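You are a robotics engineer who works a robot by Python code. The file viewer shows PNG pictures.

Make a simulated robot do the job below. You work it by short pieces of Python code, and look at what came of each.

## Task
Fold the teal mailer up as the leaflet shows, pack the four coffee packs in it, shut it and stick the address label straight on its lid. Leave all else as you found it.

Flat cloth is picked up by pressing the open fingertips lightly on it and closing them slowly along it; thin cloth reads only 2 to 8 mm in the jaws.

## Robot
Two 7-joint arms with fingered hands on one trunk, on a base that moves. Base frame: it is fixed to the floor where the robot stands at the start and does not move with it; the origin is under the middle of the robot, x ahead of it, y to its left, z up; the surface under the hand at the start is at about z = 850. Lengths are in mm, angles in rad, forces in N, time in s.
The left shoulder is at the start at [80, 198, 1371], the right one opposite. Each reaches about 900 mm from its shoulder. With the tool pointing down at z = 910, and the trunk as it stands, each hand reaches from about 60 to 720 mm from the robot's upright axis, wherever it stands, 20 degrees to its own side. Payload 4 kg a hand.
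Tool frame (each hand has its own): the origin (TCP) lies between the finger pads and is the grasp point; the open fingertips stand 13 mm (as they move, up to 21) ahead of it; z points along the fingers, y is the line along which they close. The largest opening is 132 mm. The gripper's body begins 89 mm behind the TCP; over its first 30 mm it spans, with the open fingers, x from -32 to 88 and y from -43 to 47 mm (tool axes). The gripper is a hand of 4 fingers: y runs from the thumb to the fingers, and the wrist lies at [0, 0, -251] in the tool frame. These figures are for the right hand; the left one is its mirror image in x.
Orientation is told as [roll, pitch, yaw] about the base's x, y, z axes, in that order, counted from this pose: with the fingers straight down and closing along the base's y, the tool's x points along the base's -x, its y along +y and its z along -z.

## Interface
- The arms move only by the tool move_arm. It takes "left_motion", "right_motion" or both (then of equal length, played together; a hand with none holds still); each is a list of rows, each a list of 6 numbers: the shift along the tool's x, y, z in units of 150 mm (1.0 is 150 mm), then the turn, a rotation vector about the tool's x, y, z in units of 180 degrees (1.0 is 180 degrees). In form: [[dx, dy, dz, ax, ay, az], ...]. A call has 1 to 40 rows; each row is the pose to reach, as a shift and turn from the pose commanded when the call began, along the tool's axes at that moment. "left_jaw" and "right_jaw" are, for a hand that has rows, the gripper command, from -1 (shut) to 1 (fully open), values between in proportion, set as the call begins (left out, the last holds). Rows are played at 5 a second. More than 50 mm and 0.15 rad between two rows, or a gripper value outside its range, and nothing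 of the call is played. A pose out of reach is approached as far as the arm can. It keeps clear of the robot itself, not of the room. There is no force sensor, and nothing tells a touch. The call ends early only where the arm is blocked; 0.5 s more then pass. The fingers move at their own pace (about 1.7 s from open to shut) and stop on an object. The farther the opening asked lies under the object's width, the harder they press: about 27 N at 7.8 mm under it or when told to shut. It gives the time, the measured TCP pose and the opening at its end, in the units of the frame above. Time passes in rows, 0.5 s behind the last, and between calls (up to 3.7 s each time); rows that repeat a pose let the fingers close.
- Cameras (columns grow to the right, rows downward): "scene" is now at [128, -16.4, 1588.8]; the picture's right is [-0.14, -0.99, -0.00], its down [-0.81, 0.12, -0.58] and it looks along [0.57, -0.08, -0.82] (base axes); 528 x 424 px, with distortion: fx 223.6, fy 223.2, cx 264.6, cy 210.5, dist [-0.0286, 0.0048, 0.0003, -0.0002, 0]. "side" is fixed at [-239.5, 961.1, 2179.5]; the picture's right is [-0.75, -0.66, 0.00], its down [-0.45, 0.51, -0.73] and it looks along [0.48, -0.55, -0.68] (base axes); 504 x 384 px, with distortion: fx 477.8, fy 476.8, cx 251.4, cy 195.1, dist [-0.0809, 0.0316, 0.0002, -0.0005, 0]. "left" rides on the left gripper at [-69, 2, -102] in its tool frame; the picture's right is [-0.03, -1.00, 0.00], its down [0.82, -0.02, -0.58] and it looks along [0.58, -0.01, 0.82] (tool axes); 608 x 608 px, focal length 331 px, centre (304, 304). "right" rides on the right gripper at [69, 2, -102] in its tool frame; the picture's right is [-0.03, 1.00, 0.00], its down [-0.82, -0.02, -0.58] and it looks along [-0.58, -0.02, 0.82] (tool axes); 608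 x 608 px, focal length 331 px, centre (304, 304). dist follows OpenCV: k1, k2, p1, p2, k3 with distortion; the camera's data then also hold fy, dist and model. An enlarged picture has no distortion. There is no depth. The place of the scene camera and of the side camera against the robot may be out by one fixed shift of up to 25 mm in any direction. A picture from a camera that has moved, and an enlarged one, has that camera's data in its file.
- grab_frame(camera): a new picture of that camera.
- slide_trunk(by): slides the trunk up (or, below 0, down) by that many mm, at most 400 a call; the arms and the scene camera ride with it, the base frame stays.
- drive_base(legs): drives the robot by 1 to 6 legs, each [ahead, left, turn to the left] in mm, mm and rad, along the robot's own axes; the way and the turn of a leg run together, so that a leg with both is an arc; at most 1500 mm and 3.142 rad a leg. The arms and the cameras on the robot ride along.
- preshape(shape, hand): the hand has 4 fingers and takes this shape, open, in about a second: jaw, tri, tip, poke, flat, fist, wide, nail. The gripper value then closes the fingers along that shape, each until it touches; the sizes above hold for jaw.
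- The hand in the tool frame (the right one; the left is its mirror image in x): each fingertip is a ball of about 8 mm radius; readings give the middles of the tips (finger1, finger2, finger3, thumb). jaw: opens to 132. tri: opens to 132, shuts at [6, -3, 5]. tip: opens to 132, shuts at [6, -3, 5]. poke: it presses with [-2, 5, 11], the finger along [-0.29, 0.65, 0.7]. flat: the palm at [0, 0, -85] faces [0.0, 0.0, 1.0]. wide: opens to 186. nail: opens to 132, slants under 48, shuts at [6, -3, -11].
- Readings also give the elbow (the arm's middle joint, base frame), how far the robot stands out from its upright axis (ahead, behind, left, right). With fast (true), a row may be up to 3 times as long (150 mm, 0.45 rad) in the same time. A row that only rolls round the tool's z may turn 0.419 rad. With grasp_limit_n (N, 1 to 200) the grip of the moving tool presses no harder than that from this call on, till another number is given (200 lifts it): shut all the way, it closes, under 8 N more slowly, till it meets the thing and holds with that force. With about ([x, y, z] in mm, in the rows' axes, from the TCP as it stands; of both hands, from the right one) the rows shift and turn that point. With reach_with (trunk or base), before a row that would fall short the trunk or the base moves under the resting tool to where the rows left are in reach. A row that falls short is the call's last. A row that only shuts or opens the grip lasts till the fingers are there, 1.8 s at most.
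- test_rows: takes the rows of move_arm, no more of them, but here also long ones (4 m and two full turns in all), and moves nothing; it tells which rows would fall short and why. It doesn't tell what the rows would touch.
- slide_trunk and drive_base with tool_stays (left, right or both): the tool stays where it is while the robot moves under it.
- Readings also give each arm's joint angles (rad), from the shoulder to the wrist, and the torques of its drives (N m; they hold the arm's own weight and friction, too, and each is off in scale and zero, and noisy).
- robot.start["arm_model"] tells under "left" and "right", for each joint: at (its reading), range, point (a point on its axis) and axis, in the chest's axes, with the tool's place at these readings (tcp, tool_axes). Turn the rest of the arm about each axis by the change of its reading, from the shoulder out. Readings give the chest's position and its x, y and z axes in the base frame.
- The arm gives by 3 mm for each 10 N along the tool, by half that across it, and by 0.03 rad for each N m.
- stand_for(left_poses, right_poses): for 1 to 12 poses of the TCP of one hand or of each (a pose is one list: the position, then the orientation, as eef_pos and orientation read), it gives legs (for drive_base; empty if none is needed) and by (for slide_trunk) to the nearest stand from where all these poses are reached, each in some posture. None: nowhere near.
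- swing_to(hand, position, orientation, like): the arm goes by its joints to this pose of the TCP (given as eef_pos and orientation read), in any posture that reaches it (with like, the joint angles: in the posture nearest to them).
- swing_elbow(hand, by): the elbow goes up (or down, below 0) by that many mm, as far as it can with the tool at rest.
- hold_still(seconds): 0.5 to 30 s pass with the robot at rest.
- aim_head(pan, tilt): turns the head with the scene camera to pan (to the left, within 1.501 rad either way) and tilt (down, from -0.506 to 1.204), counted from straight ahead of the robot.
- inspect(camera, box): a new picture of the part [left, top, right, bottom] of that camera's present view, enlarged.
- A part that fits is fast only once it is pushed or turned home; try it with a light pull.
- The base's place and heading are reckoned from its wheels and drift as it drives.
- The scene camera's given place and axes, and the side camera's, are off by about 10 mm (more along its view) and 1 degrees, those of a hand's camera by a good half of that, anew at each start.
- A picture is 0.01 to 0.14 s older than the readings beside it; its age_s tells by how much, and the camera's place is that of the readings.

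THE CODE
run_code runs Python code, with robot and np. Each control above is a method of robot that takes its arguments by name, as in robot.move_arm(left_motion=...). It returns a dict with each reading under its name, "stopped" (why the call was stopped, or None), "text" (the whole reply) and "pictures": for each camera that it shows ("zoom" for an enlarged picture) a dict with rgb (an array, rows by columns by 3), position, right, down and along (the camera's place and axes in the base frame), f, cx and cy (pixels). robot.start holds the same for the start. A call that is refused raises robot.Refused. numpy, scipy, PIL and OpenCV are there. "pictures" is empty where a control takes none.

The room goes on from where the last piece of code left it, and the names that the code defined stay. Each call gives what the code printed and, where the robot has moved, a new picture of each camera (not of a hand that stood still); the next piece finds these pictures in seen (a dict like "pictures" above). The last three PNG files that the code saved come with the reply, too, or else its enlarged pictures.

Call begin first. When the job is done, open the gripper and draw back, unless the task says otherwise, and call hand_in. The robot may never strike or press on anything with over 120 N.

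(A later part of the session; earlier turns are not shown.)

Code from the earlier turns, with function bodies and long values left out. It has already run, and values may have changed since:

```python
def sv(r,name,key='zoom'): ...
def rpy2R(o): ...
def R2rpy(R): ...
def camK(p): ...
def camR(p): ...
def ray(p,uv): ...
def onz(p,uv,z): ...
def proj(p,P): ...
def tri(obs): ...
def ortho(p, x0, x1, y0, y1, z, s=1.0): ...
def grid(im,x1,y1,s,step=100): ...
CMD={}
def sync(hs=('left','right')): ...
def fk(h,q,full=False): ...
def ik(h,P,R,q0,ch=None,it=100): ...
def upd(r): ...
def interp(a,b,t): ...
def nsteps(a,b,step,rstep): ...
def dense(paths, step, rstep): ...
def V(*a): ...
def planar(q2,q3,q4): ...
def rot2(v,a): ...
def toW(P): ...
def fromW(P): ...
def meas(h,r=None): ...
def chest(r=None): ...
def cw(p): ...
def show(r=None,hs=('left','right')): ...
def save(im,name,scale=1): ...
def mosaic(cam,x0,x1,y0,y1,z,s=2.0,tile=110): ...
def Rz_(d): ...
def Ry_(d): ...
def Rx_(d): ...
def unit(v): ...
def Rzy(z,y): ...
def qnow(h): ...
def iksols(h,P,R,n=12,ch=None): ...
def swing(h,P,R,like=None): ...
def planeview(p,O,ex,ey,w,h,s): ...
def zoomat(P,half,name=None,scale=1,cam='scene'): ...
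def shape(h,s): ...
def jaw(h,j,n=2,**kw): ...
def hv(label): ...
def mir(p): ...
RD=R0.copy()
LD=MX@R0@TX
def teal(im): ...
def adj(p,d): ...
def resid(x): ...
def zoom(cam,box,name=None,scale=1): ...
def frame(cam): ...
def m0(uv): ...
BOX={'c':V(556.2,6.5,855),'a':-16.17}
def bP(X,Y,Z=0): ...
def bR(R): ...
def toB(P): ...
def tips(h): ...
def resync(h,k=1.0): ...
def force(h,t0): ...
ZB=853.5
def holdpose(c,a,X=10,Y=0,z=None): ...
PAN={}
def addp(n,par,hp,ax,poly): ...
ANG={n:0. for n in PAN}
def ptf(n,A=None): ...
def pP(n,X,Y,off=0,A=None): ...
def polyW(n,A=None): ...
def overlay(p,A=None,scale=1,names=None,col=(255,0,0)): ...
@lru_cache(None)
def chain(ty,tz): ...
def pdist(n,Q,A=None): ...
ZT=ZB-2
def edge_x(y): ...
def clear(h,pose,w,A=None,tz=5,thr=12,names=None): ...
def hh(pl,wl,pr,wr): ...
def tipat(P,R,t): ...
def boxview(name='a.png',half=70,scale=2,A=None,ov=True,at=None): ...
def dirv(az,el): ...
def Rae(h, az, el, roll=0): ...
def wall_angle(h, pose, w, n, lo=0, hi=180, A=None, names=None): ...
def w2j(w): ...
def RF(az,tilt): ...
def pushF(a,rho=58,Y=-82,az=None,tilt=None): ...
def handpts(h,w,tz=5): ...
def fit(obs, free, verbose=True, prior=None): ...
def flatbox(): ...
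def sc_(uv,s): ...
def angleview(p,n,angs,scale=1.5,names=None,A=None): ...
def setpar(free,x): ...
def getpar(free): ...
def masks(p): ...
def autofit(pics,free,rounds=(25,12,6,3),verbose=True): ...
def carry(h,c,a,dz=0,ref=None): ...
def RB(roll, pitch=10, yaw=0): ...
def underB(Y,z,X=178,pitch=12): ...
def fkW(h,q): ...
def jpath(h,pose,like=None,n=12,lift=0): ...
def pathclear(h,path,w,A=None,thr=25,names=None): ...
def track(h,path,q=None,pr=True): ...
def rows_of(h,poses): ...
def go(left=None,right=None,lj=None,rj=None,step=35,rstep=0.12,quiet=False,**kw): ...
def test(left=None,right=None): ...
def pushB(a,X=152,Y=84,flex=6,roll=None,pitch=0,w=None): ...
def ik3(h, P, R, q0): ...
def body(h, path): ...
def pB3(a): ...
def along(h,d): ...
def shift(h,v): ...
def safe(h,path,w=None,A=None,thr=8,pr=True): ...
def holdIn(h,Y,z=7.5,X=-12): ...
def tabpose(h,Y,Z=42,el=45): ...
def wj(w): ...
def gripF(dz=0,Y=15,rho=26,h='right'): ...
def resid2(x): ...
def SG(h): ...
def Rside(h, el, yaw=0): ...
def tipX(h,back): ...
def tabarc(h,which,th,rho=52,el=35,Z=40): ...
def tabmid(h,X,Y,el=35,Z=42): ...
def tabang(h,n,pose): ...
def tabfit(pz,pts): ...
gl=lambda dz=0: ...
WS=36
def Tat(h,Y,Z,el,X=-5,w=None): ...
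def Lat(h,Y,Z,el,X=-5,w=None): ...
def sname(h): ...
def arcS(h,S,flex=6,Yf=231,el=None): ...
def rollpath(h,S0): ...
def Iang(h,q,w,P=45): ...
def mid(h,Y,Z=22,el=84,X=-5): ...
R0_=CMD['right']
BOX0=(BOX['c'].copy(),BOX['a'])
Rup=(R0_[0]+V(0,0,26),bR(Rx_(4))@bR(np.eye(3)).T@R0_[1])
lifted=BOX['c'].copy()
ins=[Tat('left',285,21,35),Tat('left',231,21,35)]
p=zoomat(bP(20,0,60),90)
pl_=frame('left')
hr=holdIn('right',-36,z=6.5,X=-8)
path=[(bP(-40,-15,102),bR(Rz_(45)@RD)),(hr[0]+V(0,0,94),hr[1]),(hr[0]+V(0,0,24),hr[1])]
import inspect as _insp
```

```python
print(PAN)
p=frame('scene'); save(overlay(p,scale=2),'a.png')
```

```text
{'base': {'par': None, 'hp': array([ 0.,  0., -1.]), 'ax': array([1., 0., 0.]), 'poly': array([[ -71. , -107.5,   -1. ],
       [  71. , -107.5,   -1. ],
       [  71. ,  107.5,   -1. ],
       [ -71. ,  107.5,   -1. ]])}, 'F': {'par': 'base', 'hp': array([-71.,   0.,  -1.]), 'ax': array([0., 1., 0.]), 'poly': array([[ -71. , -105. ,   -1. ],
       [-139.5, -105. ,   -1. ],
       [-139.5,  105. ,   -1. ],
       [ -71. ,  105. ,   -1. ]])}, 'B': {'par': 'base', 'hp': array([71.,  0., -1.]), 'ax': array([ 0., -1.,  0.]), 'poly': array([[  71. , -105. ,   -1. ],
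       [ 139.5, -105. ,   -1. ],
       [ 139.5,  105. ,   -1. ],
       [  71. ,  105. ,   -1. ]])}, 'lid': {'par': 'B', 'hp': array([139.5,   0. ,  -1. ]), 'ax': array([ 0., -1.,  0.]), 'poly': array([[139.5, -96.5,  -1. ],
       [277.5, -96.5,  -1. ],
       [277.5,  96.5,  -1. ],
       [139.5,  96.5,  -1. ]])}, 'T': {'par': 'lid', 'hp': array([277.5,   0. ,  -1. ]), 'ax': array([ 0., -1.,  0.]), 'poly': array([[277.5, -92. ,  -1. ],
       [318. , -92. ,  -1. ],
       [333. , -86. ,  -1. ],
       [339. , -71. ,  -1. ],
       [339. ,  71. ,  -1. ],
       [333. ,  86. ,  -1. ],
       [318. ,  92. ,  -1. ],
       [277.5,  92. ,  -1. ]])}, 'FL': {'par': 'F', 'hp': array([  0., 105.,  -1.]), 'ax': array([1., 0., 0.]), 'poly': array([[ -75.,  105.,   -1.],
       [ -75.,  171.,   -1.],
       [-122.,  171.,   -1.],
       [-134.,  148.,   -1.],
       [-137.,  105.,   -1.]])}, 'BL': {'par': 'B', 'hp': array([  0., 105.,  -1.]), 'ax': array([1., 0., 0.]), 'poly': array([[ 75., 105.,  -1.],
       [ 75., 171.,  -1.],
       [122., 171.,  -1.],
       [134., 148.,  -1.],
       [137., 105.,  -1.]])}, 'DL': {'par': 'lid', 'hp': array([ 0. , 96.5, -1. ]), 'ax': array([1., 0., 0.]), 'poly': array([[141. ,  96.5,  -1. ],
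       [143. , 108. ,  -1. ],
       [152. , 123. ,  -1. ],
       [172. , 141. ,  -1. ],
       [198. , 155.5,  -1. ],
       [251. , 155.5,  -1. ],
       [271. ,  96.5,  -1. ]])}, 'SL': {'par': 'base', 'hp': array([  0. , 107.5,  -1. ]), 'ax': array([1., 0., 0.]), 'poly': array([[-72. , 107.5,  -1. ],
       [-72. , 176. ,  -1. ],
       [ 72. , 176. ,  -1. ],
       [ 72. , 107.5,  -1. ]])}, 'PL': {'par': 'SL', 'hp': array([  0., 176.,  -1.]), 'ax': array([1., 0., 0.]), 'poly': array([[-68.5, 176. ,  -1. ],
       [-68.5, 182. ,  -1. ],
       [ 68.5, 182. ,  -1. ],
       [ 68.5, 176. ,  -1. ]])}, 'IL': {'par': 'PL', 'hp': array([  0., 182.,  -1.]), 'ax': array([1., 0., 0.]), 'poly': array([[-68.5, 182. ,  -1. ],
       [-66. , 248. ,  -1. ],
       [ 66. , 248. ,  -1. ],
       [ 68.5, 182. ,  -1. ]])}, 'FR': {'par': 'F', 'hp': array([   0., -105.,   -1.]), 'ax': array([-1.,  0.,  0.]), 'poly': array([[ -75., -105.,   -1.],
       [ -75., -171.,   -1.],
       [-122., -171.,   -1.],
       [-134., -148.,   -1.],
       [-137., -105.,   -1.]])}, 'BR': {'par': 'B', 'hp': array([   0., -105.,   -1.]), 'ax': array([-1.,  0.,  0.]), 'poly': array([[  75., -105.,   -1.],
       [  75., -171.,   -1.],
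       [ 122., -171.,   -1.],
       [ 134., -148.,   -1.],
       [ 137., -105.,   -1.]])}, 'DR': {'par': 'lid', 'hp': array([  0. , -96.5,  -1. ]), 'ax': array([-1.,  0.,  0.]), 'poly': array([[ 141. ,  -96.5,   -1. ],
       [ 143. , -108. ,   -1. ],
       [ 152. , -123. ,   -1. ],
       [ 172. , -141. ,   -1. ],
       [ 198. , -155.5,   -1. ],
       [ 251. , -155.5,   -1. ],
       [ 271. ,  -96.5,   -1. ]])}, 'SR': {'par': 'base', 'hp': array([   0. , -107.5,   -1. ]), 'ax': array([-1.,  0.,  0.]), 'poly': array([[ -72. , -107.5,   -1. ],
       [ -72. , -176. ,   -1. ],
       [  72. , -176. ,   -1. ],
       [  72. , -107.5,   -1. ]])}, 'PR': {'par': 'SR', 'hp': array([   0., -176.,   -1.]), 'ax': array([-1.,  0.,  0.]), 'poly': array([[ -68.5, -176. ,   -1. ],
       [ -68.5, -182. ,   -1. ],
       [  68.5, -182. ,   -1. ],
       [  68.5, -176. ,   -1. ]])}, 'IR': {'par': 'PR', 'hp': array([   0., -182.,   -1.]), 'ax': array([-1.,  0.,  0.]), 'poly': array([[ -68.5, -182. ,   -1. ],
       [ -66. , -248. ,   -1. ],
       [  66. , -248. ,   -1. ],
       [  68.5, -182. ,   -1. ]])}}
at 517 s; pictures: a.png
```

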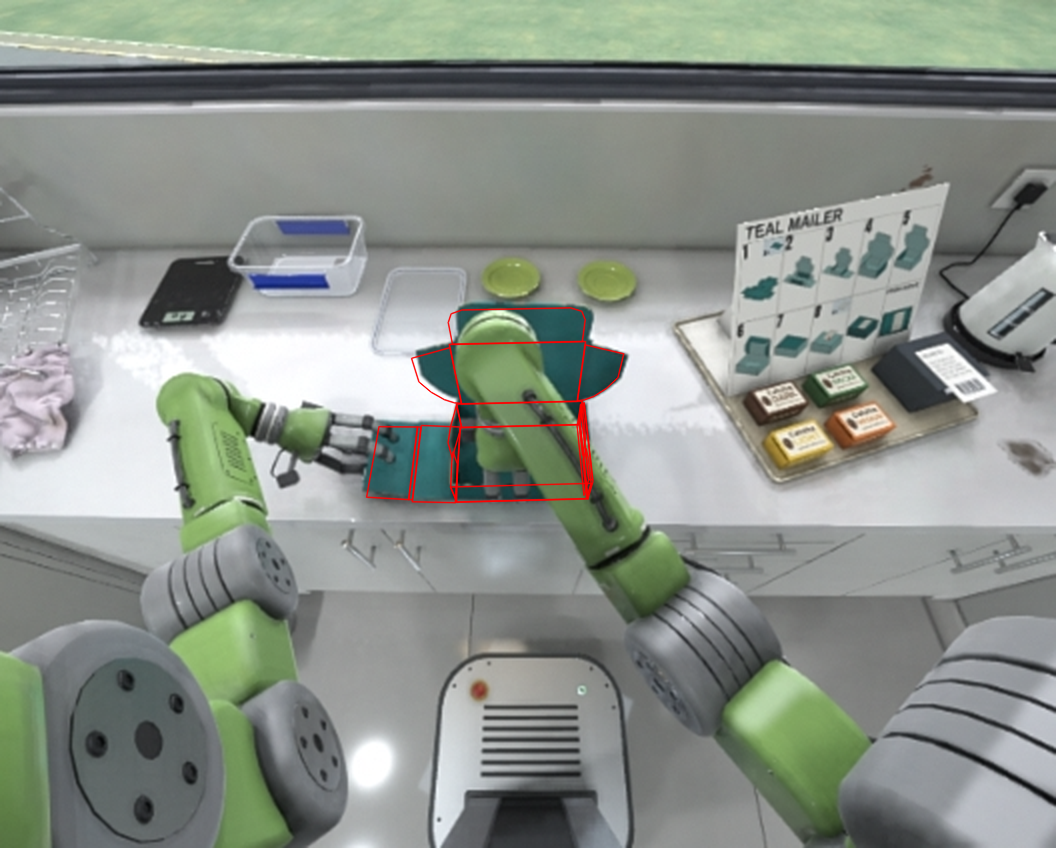

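```python
hr=holdIn('right',-33,z=6.5,X=-8)
path=[(bP(-40,-15,102),bR(Rz_(45)@RD)),(hr[0]+V(0,0,94),hr[1]),(hr[0]+V(0,0,24),hr[1])]
safe('right',path,36)
go(right=path[:2]); resync('right',0.8); go(right=path[2],step=20)
go(right=hr,step=5)
p=zoomat(bP(0,30,30),110); save(overlay(p),'a.png')
```

```text
right body (-0.6, [-0.57, -0.4, 1.5, 0.86, 1.04, -2.56, -1.29]) clear {'PR': (5.8, -43), 'IR': (5.8, -43)}
t 520.3 stopped None
  right [523.3 -15.6 953. ] rpy [0.1 0.1 1.4] w 36.5 err [-1.7  1.4 -1. ] [ 0.1  0.1 -0.2] q [-0.44, -0.29, 1.62, 0.51, 0.86, -2.33, -0.3]
t 521.4 stopped None
  right [526.4 -14.6 883.6] rpy [0.1 0.2 1.5] w 36.5 err [ 1.3  2.4 -0.4] [ 0.1  0.2 -0.1] q [-0.44, -0.27, 1.42, 0.57, 0.74, -2.12, -0.42]
t 522.7 stopped None
  right [525.5 -16.3 866.9] rpy [ 0.3 -0.1  1.6] w 37.6 err [0.5 0.7 6.9] [ 0.3 -0.1 -0. ] q [-0.44, -0.26, 1.37, 0.58, 0.7, -2.06, -0.46]
at 523 s; pictures: scene, right, side, a.png
```

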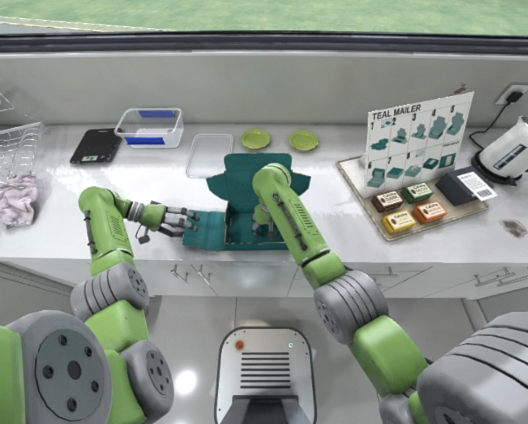

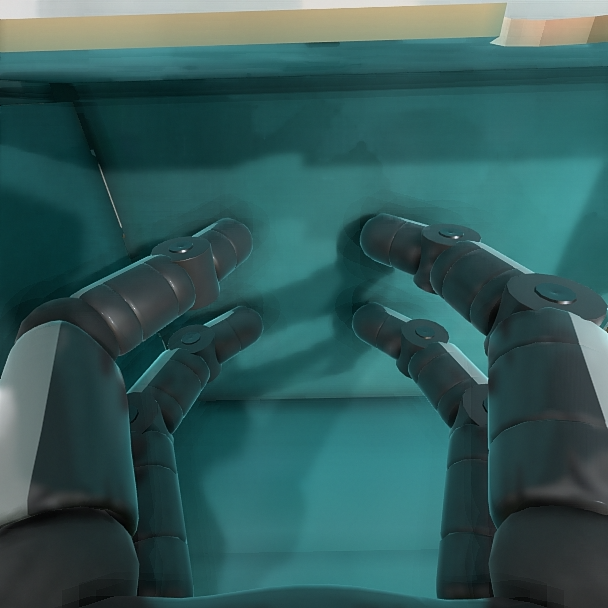

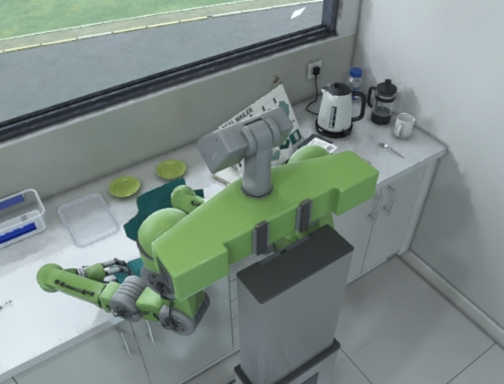

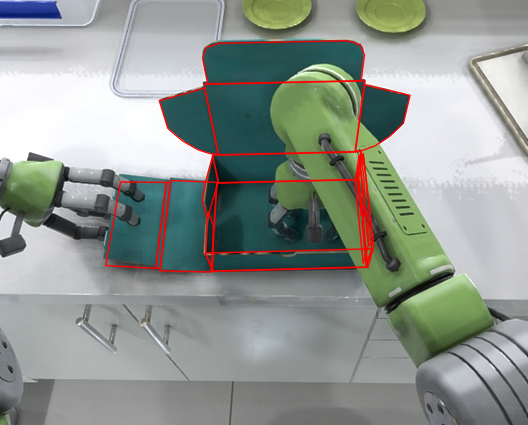

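```python
a1=[arcS('left',S,flex=np.interp(S,[10,25],[2,7])) for S in (12,25,40,55,70,84)]
safe('left',a1)
print([hh(a,36,CMD['right'],36) for a in a1])
go(left=a1[:4],step=7,rstep=0.06)
p=zoomat(bP(0,60,30),110); save(overlay(p,{'SL':55,'PL':7,'IL':7}),'a.png')
```

```text
left body (-0.2, [0.24, -0.36, 1.38, 0.94, 1.83, -2.68, -0.37]) clear 
[162.1, 154.2, 142.7, 115.7, 85.3, 54.7]
t 527.3 stopped None
  left [518.6 175.1 978.2] rpy [  42.7    0.4 -178.1] w 34.9 err [-4.  -0.6  0.6] [-0.3 -0.4  0.2] q [0.37, -0.41, 1.57, 0.61, 1.78, -2.54, -0.68]
at 527 s; pictures: scene, left, side, a.png
```

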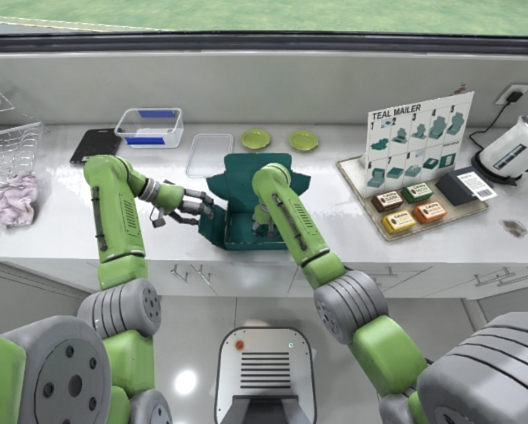

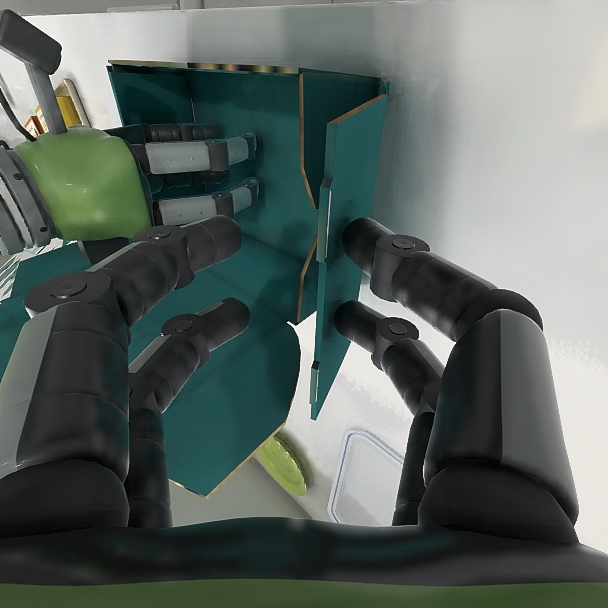

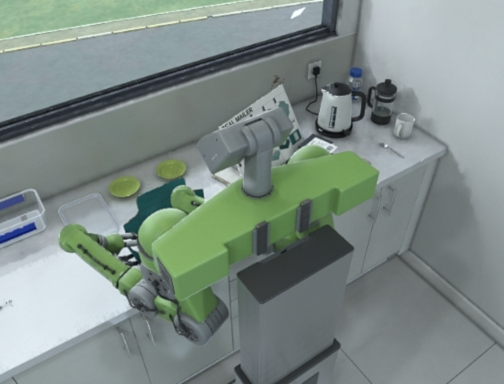

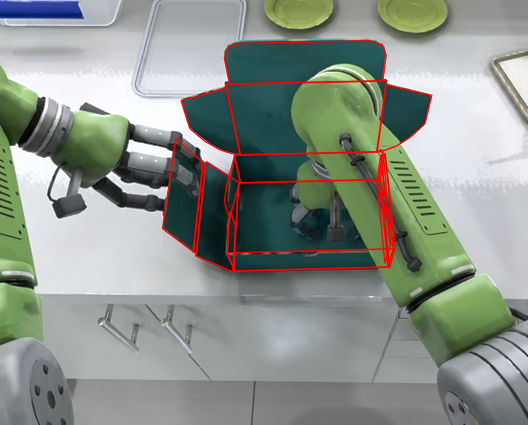

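```python
go(left=a1[4:],step=7,rstep=0.06)
p1=frame('left'); save(overlay(p1,{'SL':84,'PL':7,'IL':7}),'b.png')
go(left=[arcS('left',70,5),arcS('left',52,2),arcS('left',40,0)],step=10,rstep=0.08)
go(left=along('left',-45))
ANG.update(SL=51,PL=4,IL=4)
p=zoomat(bP(0,60,30),110); pl=frame('left')
autofit([p,pl],['x','y','a','SL','IL'],rounds=(12,6,3))
save(overlay(p),'a.png'); save(overlay(pl),'c.png')
```

```text
t 529.8 stopped None
  left [521.5 113.1 996.3] rpy [  31.5    0.2 -178.5] w 34.9 err [-2.9 -0.   2.1] [ 0.  -0.2 -0.2] q [0.12, -0.51, 1.66, 0.76, 1.53, -2.46, -0.52]
t 532.7 stopped None
  left [519.4 208.5 949. ] rpy [  48.2    0.2 -178.5] w 36.0 err [-2.2 -1.7  1.3] [-0.2 -0.2 -0.1] q [0.48, -0.27, 1.44, 0.48, 1.84, -2.56, -0.8]
t 533.5 stopped None
  left [521.  243.9 979.4] rpy [  48.2    0.2 -178.5] w 35.8 err [0.3 0.3 1.6] [-0.2 -0.2 -0.1] q [0.55, -0.19, 1.52, 0.35, 1.96, -2.72, -0.7]
{'x': 531.5, 'y': 16.7, 'a': 1.4, 'SL': 49.7, 'IL': -0.2} n 426 med 0.71
at 533 s; pictures: scene, left, side, b.png, a.png, c.png
```

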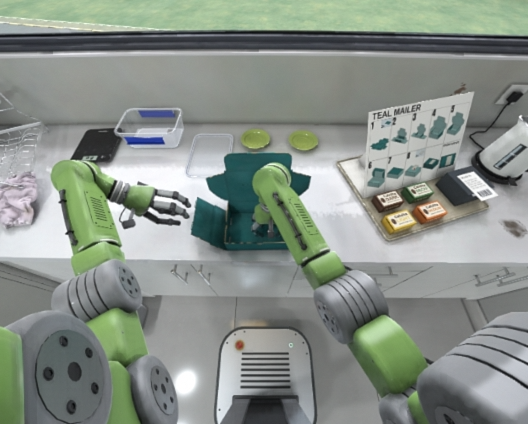

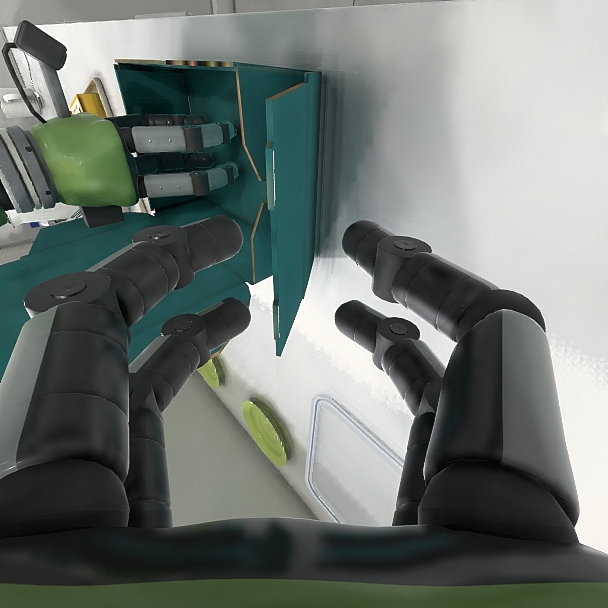

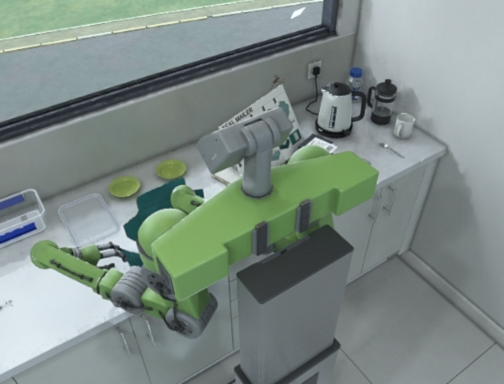

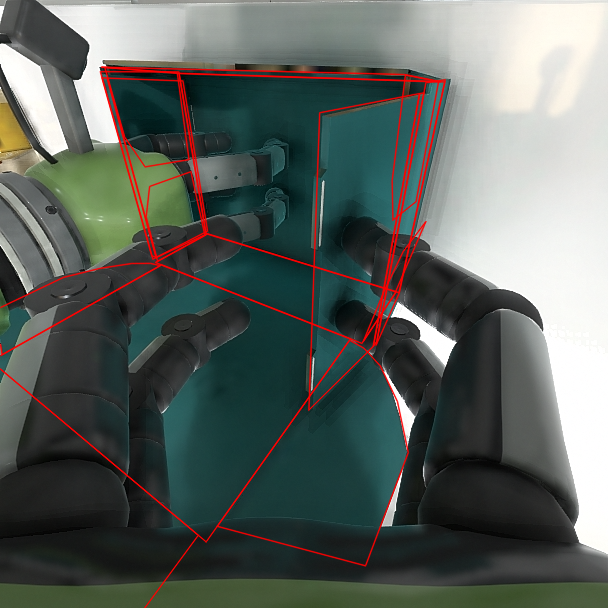

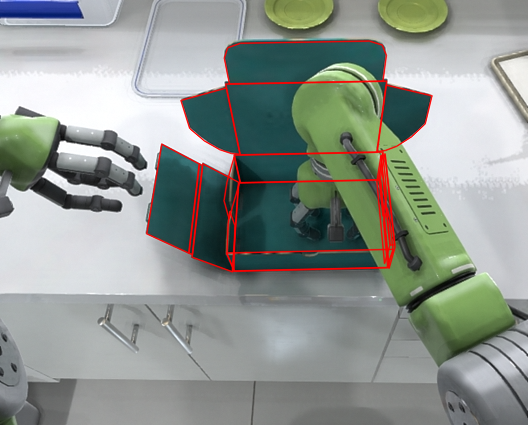

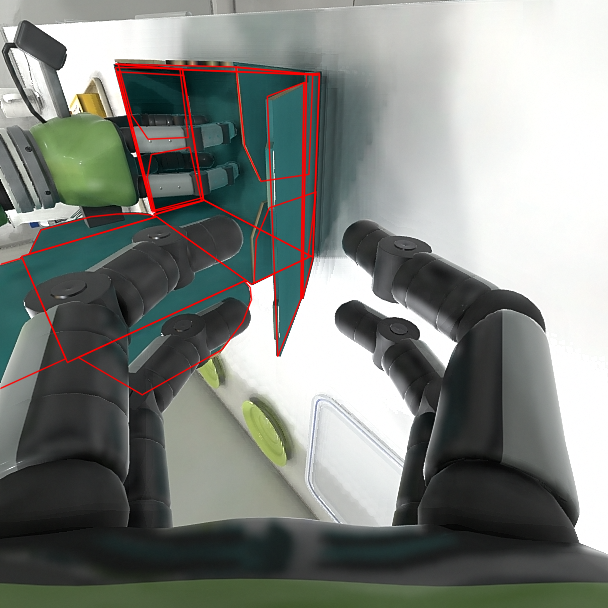

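```python
A_,B_,C_=rollpath('left',50)
for nm,L in (('A',A_),('B',B_),('C',C_)):
    for q in L:
        print(nm,np.round(toB(q[0]),1),clear('left',q,36,thr=14),hh(q,36,CMD['right'],36))
print(body('left',A_+B_+C_))
```

```text
A [ -5.  213.6  37. ] {'table': (-4.4, -9)} 160.8
A [ -5.  195.7  58.1] {'IL': (-10.6, -14)} 145.3
A [ -5.  161.4  79.2] {'SL': (7.2, 4), 'PL': (3.7, 4), 'IL': (2.6, 4)} 118.0
A [ -5.  126.1  86.1] {'BL': (8.5, 4), 'SL': (-9.5, -9), 'PL': (-10.0, -9), 'IL': (-7.0, -14)} 88.4
B [ -5.  110.2  85.3] {'FL': (2.2, 4), 'BL': (-4.2, 4), 'SL': (-6.3, -20), 'PL': (-10.8, -26), 'IL': (-10.9, -26)} 72.1
B [ -5.  105.1  81.1] {'FL': (2.2, 4), 'BL': (-5.7, 4), 'SL': (-2.0, -20), 'PL': (-4.9, -26), 'IL': (-12.1, -70)} 60.7
B [ -5.  100.6  75.9] {'FL': (2.2, 4), 'BL': (-6.7, 4), 'SL': (1.9, -14), 'PL': (-0.2, -20), 'IL': (-9.2, -43)} 49.9
B [-5.  96.8 69.9] {'FL': (2.2, 4), 'BL': (-6.8, 4), 'SL': (5.4, -9), 'PL': (4.6, -20), 'IL': (0.1, -43)} 39.2
C [-5.  94.4 64. ] {'FL': (2.2, 4), 'BL': (-6.8, 4), 'SL': (7.3, -9), 'PL': (7.4, -9), 'IL': (7.7, -14)} 28.3
C [-5.  92.7 54.7] {'FL': (2.2, 4), 'BL': (-6.7, 4), 'SL': (7.5, -9), 'PL': (8.2, -9), 'IL': (9.4, -14)} 17.7
C [-5.  92.7 42.7] {'FL': (2.3, 4), 'BL': (-6.6, 4), 'SL': (-0.2, -9), 'PL': (3.3, -20), 'IL': (4.5, -26)} 13.8
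C [-5.  92.7 27.7] {'FL': (2.3, 4), 'BL': (-6.5, 4), 'SL': (-9.9, -9), 'PL': (-3.0, -32), 'IL': (-1.7, -37)} 10.6
(-0.13, [0.19, -0.44, 1.41, 0.79, 1.51, -2.29, -0.75])
at 533 s; pictures: none, as the robot has not moved
```

```python
A0=(A_[0][0]+V(0,0,9),A_[0][1]); pre=(A0[0]+bR(np.eye(3))@V(0,15,0),A0[1])
via=(bP(-5,255,95),Rside('left',32))
print(pathclear('left',[via,pre,A0],36))
safe('left',[via,pre,A0]+A_[1:]+B_+C_)
go(left=[via,pre],step=20,rstep=0.1); resync('left',0.0)
go(left=[A0]+A_[1:]+B_[:2],step=6,rstep=0.05)
p=zoomat(bP(0,60,30),80); save(p['rgb'],'a.png',1.5)
```

```text
{'IL': (10.0, -9), 'table': (4.6, -9)}
left body (-0.14, [0.19, -0.42, 1.37, 0.82, 1.52, -2.31, -0.73]) clear 
t 535.1 stopped None
  left [519.1 246.9 898.5] rpy [  64.9    0.1 -178.9] w 35.8 err [-1.8  1.7 -1. ] [ 0.1 -0.1 -0.3] q [0.63, 0.09, 1.0, 0.25, 2.05, -2.64, -0.99]
t 541.0 stopped None
  left [522.9 120.9 936.6] rpy [  50.2    0.1 -178.8] w 37.0 err [-1.  -0.7  2. ] [-0.2 -0.1 -0.2] q [0.3, -0.4, 1.4, 0.66, 1.73, -2.33, -0.84]
at 541 s; pictures: scene, left, side, a.png
```

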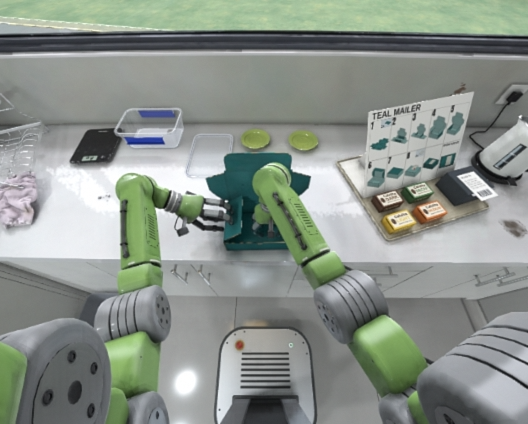

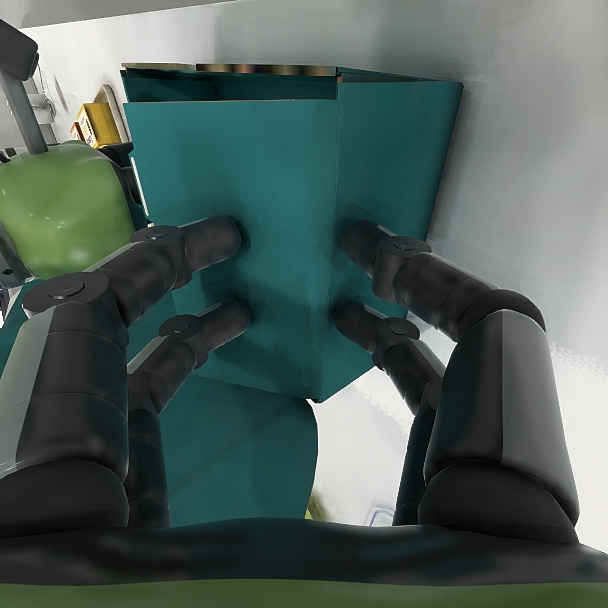

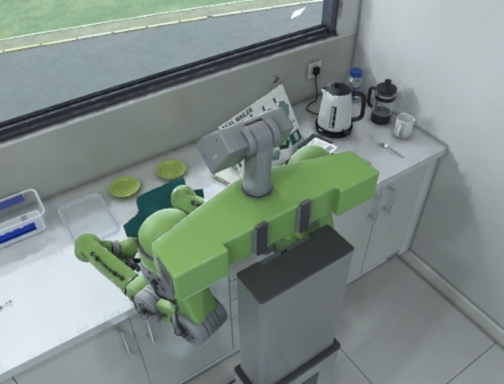

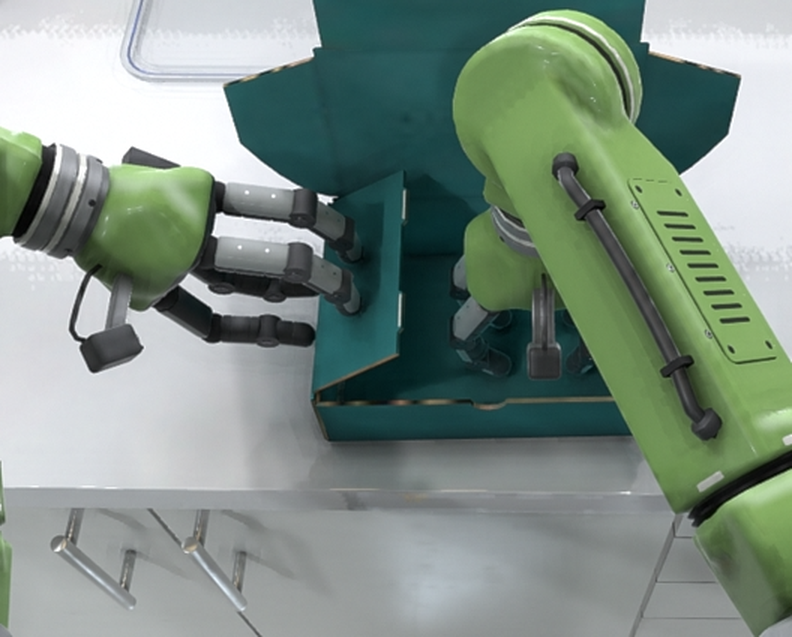

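```python
go(left=B_[2:]+C_[:1],step=6,rstep=0.05)
p=zoomat(bP(0,60,30),80); save(p['rgb'],'a.png',1.5)
```

```text
t 544.2 stopped None
  left [521.  110.4 920.4] rpy [  16.3    0.2 -178.7] w 36.0 err [-3.2 -0.6  2.9] [-0.3 -0.2 -0.1] q [-0.04, -0.48, 1.46, 0.86, 1.12, -2.28, -0.61]
at 544 s; pictures: scene, left, side, a.png
```

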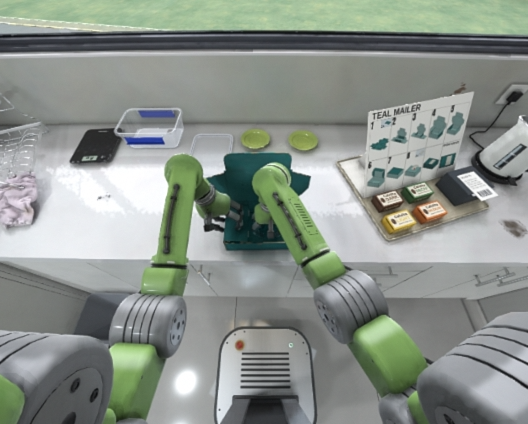

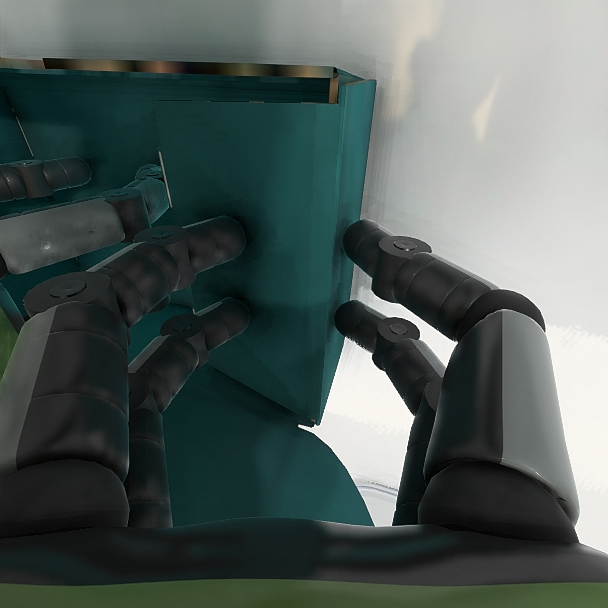

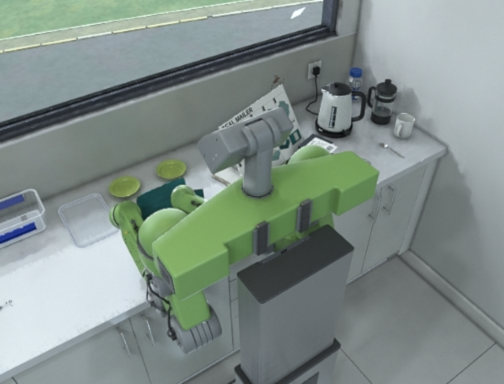

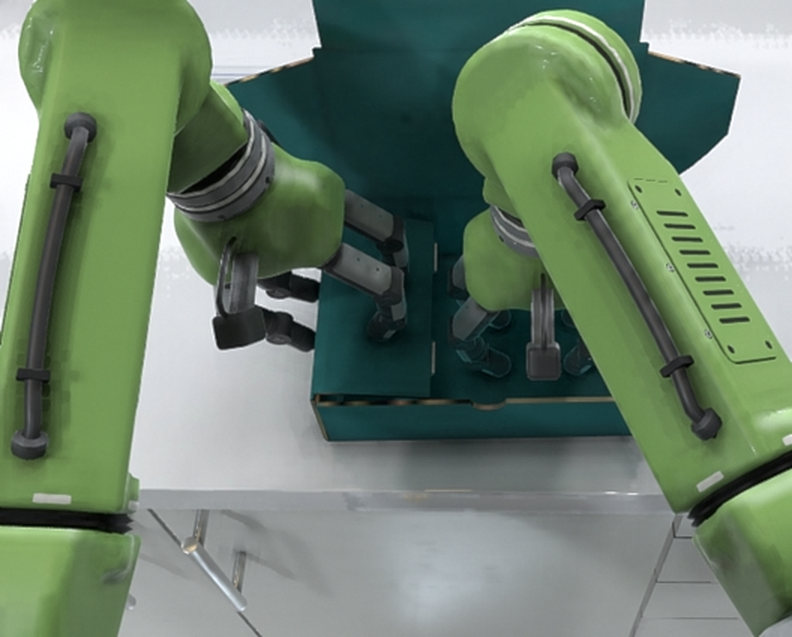

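```python
go(left=C_[1:],step=5,rstep=0.05)
go(left=mid('left',98,22.5),step=4)
p=zoomat(bP(0,60,30),80); save(p['rgb'],'a.png',1.5)
```

```text
t 546.7 stopped None
  left [522.9 107.3 883.2] rpy [   6.     0.4 -178.7] w 36.5 err [-1.3 -1.9  2. ] [ 0.1 -0.4 -0.1] q [-0.16, -0.43, 1.36, 0.87, 0.89, -2.21, -0.59]
t 547.6 stopped None
  left [521.  113.7 880.7] rpy [   6.     0.4 -178.6] w 36.6 err [-3.1 -1.4 -0.3] [ 0.1 -0.4 -0. ] q [-0.14, -0.44, 1.36, 0.88, 0.89, -2.21, -0.6]
at 548 s; pictures: scene, left, side, a.png
```

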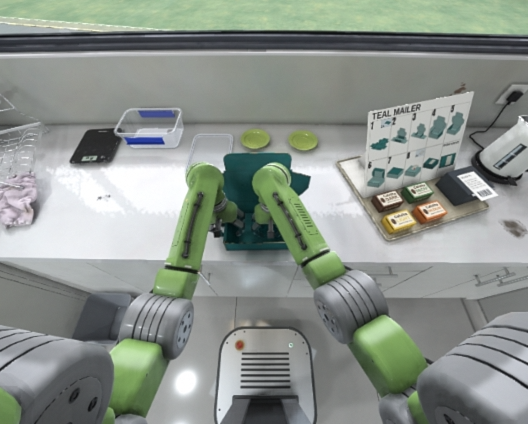

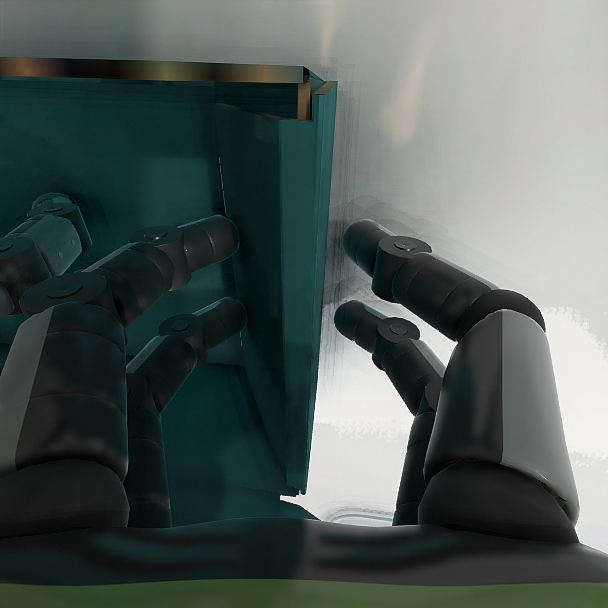

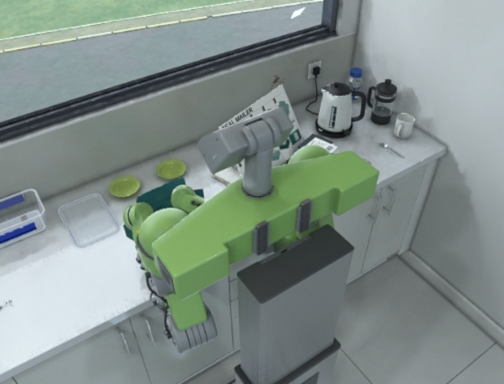

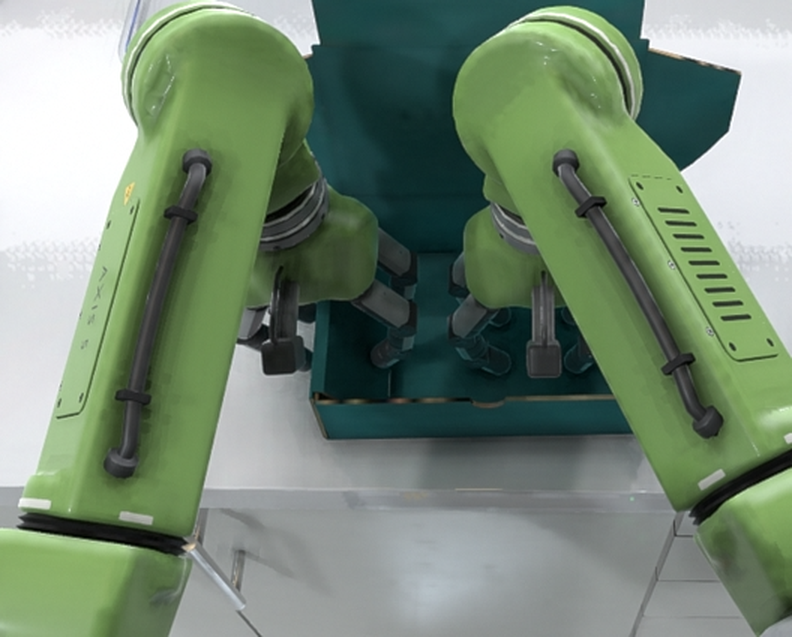

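```python
def tipsB(h): return np.round(toB(tips(h)),1)
go(left=[mid('left',105.5,22,86)]*5,lj=-1,grasp_limit_n=7); print(tipsB('left'))
r=jaw('left',-1,n=3,grasp_limit_n=14); show(r,['left']); print(tipsB('left'))
save(frame('left')['rgb'],'a.png')
r=jaw('left',-1,n=4,grasp_limit_n=200); show(r,['left']); print(tipsB('left'))
```

```text
t 549.1 stopped None
  left [521.3 120.9 881.1] rpy [   4.1    0.4 -178.8] w 16.3 err [-2.6 -1.5  0.6] [-0.1 -0.4 -0.2] q [-0.15, -0.44, 1.36, 0.88, 0.86, -2.22, -0.6]
[[-26.   75.8  23.3]
 [ 10.6  76.4  23.9]
 [ 10.1 114.6  21.4]
 [-25.4 115.4  21.3]]
t 550.2 stopped None
  left [522.  122.1 879.9] rpy [   4.     0.4 -178.7] w 16.3 err [-1.9 -0.3 -0.6] [ 0.1 -0.4 -0.1] q [-0.15, -0.44, 1.36, 0.88, 0.86, -2.22, -0.6]
[[-25.1  81.5  23.9]
 [ 10.4  80.8  23.4]
 [ 11.7 114.3  21.1]
 [-25.3 114.2  22.1]]
t 551.5 stopped None
  left [520.8 124.6 879.6] rpy [   3.7    0.2 -178.6] w 11.2 err [-3.1  2.2 -0.9] [ 0.3 -0.2 -0. ] q [-0.14, -0.44, 1.36, 0.88, 0.85, -2.22, -0.6]
[[-25.4  93.5  24.8]
 [  9.9  93.   24.3]
 [  9.3 112.1  23.2]
 [-25.7 112.3  23.2]]
at 551 s; pictures: scene, left, side, a.png
```

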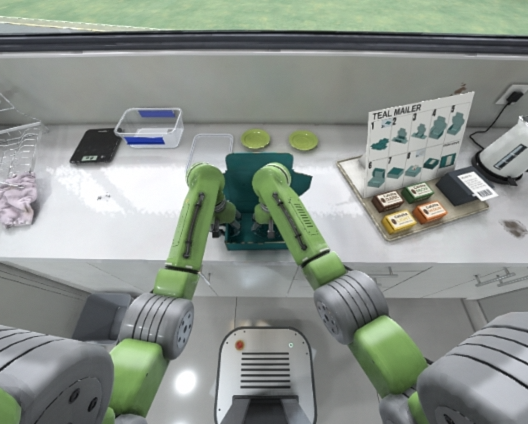

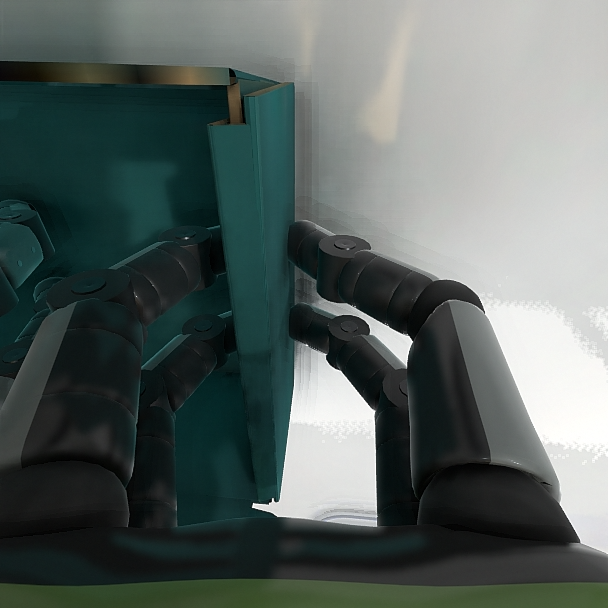

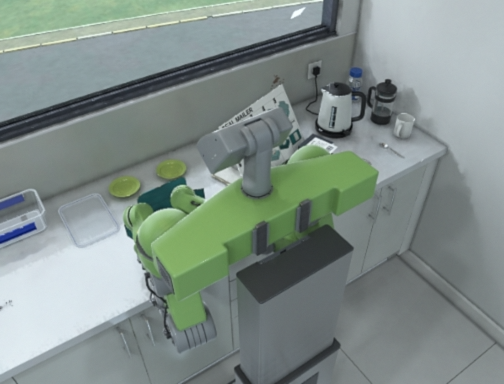

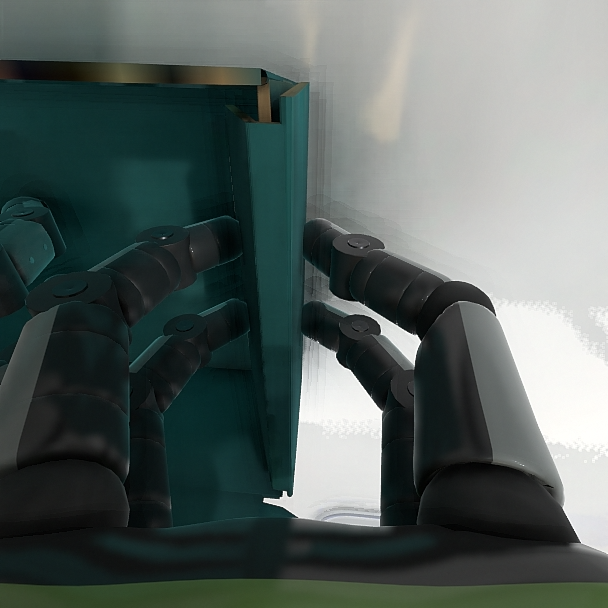

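```python
go(left=[mid('left',103,22,86)]*5,lj=w2j(30)); print(tipsB('left'))
save(frame('left')['rgb'],'a.png')
go(left=shift('left',(0,0,85)),step=12)
ANG.update(SL=90,PL=90,IL=90,FL=90,BL=90)
p=zoomat(bP(0,60,30),80); save(p['rgb'],'b.png',1.5)
```

```text
t 553.6 stopped None
  left [521.9 120.1 882.2] rpy [   4.     0.3 -178.7] w 30.9 err [-2.1  0.2  1.7] [-0.  -0.3 -0.1] q [-0.15, -0.44, 1.36, 0.88, 0.86, -2.22, -0.6]
[[-24.9  80.2  26.1]
 [ 10.9  80.6  25. ]
 [ 10.6 126.5  22.2]
 [-24.6 125.7  21.8]]
t 555.6 stopped None
  left [520.2 121.1 966. ] rpy [   4.     0.3 -178.7] w 31.0 err [-3.8  1.2  0.5] [-0.  -0.3 -0.1] q [-0.15, -0.49, 1.65, 0.77, 1.03, -2.47, -0.42]
at 556 s; pictures: scene, left, side, a.png, b.png
```

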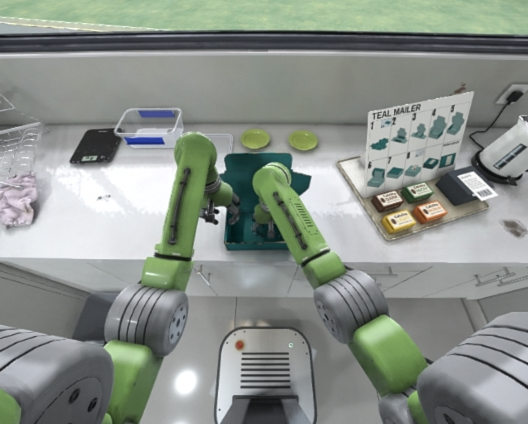

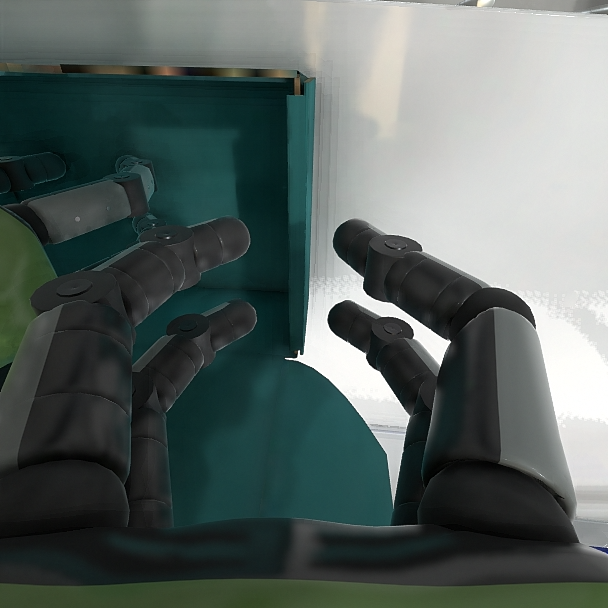

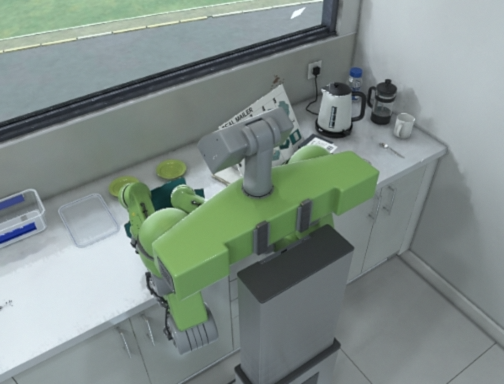

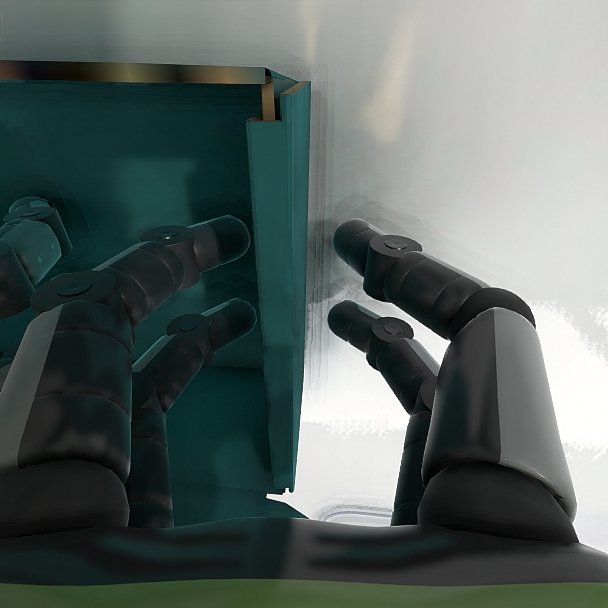

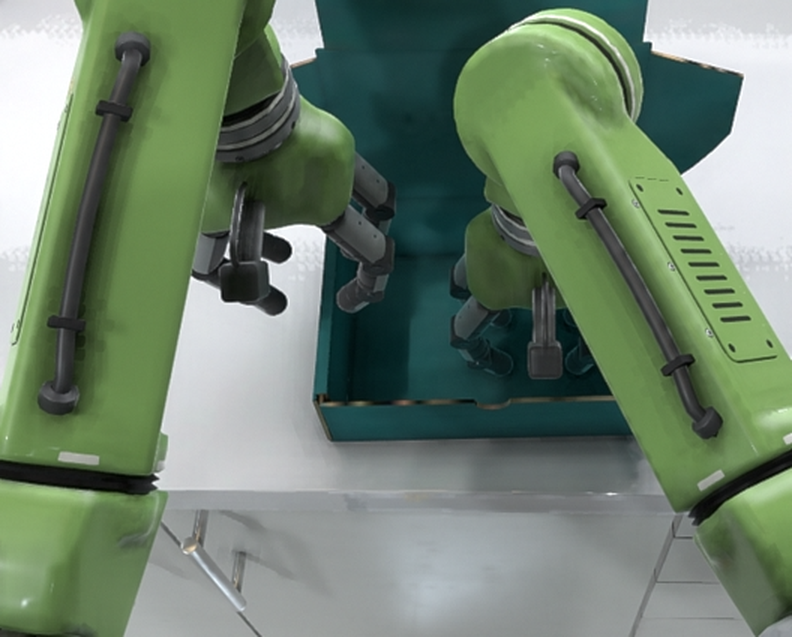

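```python
pl_=(V(505,260,975),LD)
safe('left',pl_); go(left=pl_,quiet=True)
go(right=shift('right',(0,0,25)),step=8,quiet=True)
up=shift('right',(0,0,85)); pr_=(V(505,-215,985),RD)
safe('right',[up,pr_],36); go(right=[up,pr_])
p=zoomat(bP(0,0,60),80)
autofit([p],['x','y','a','B','lid'],rounds=(12,6,3))
save(p['rgb'],'a.png',1.6); save(overlay(p,scale=1.6),'b.png')
```

```text
left body (-0.06, [0.16, -0.51, 1.62, 0.88, 1.1, -2.64, -0.64]) clear 
right body (-0.07, [0.05, -0.54, 1.63, 0.94, 1.18, -2.74, -0.44]) clear {}
t 561.0 stopped None
  right [ 504.  -213.6  985. ] rpy [ 0.   0.1 -0.1] w 36.9 err [-1.   1.4 -0. ] [ 0.   0.1 -0.1] q [0.04, -0.57, 1.68, 0.9, 1.14, -2.69, -0.47]
{'x': 531.1, 'y': 14.1, 'a': 1.5, 'B': 83.9, 'lid': 4.0} n 233 med 0.76
at 561 s; pictures: scene, right, left, side, a.png, b.png
```

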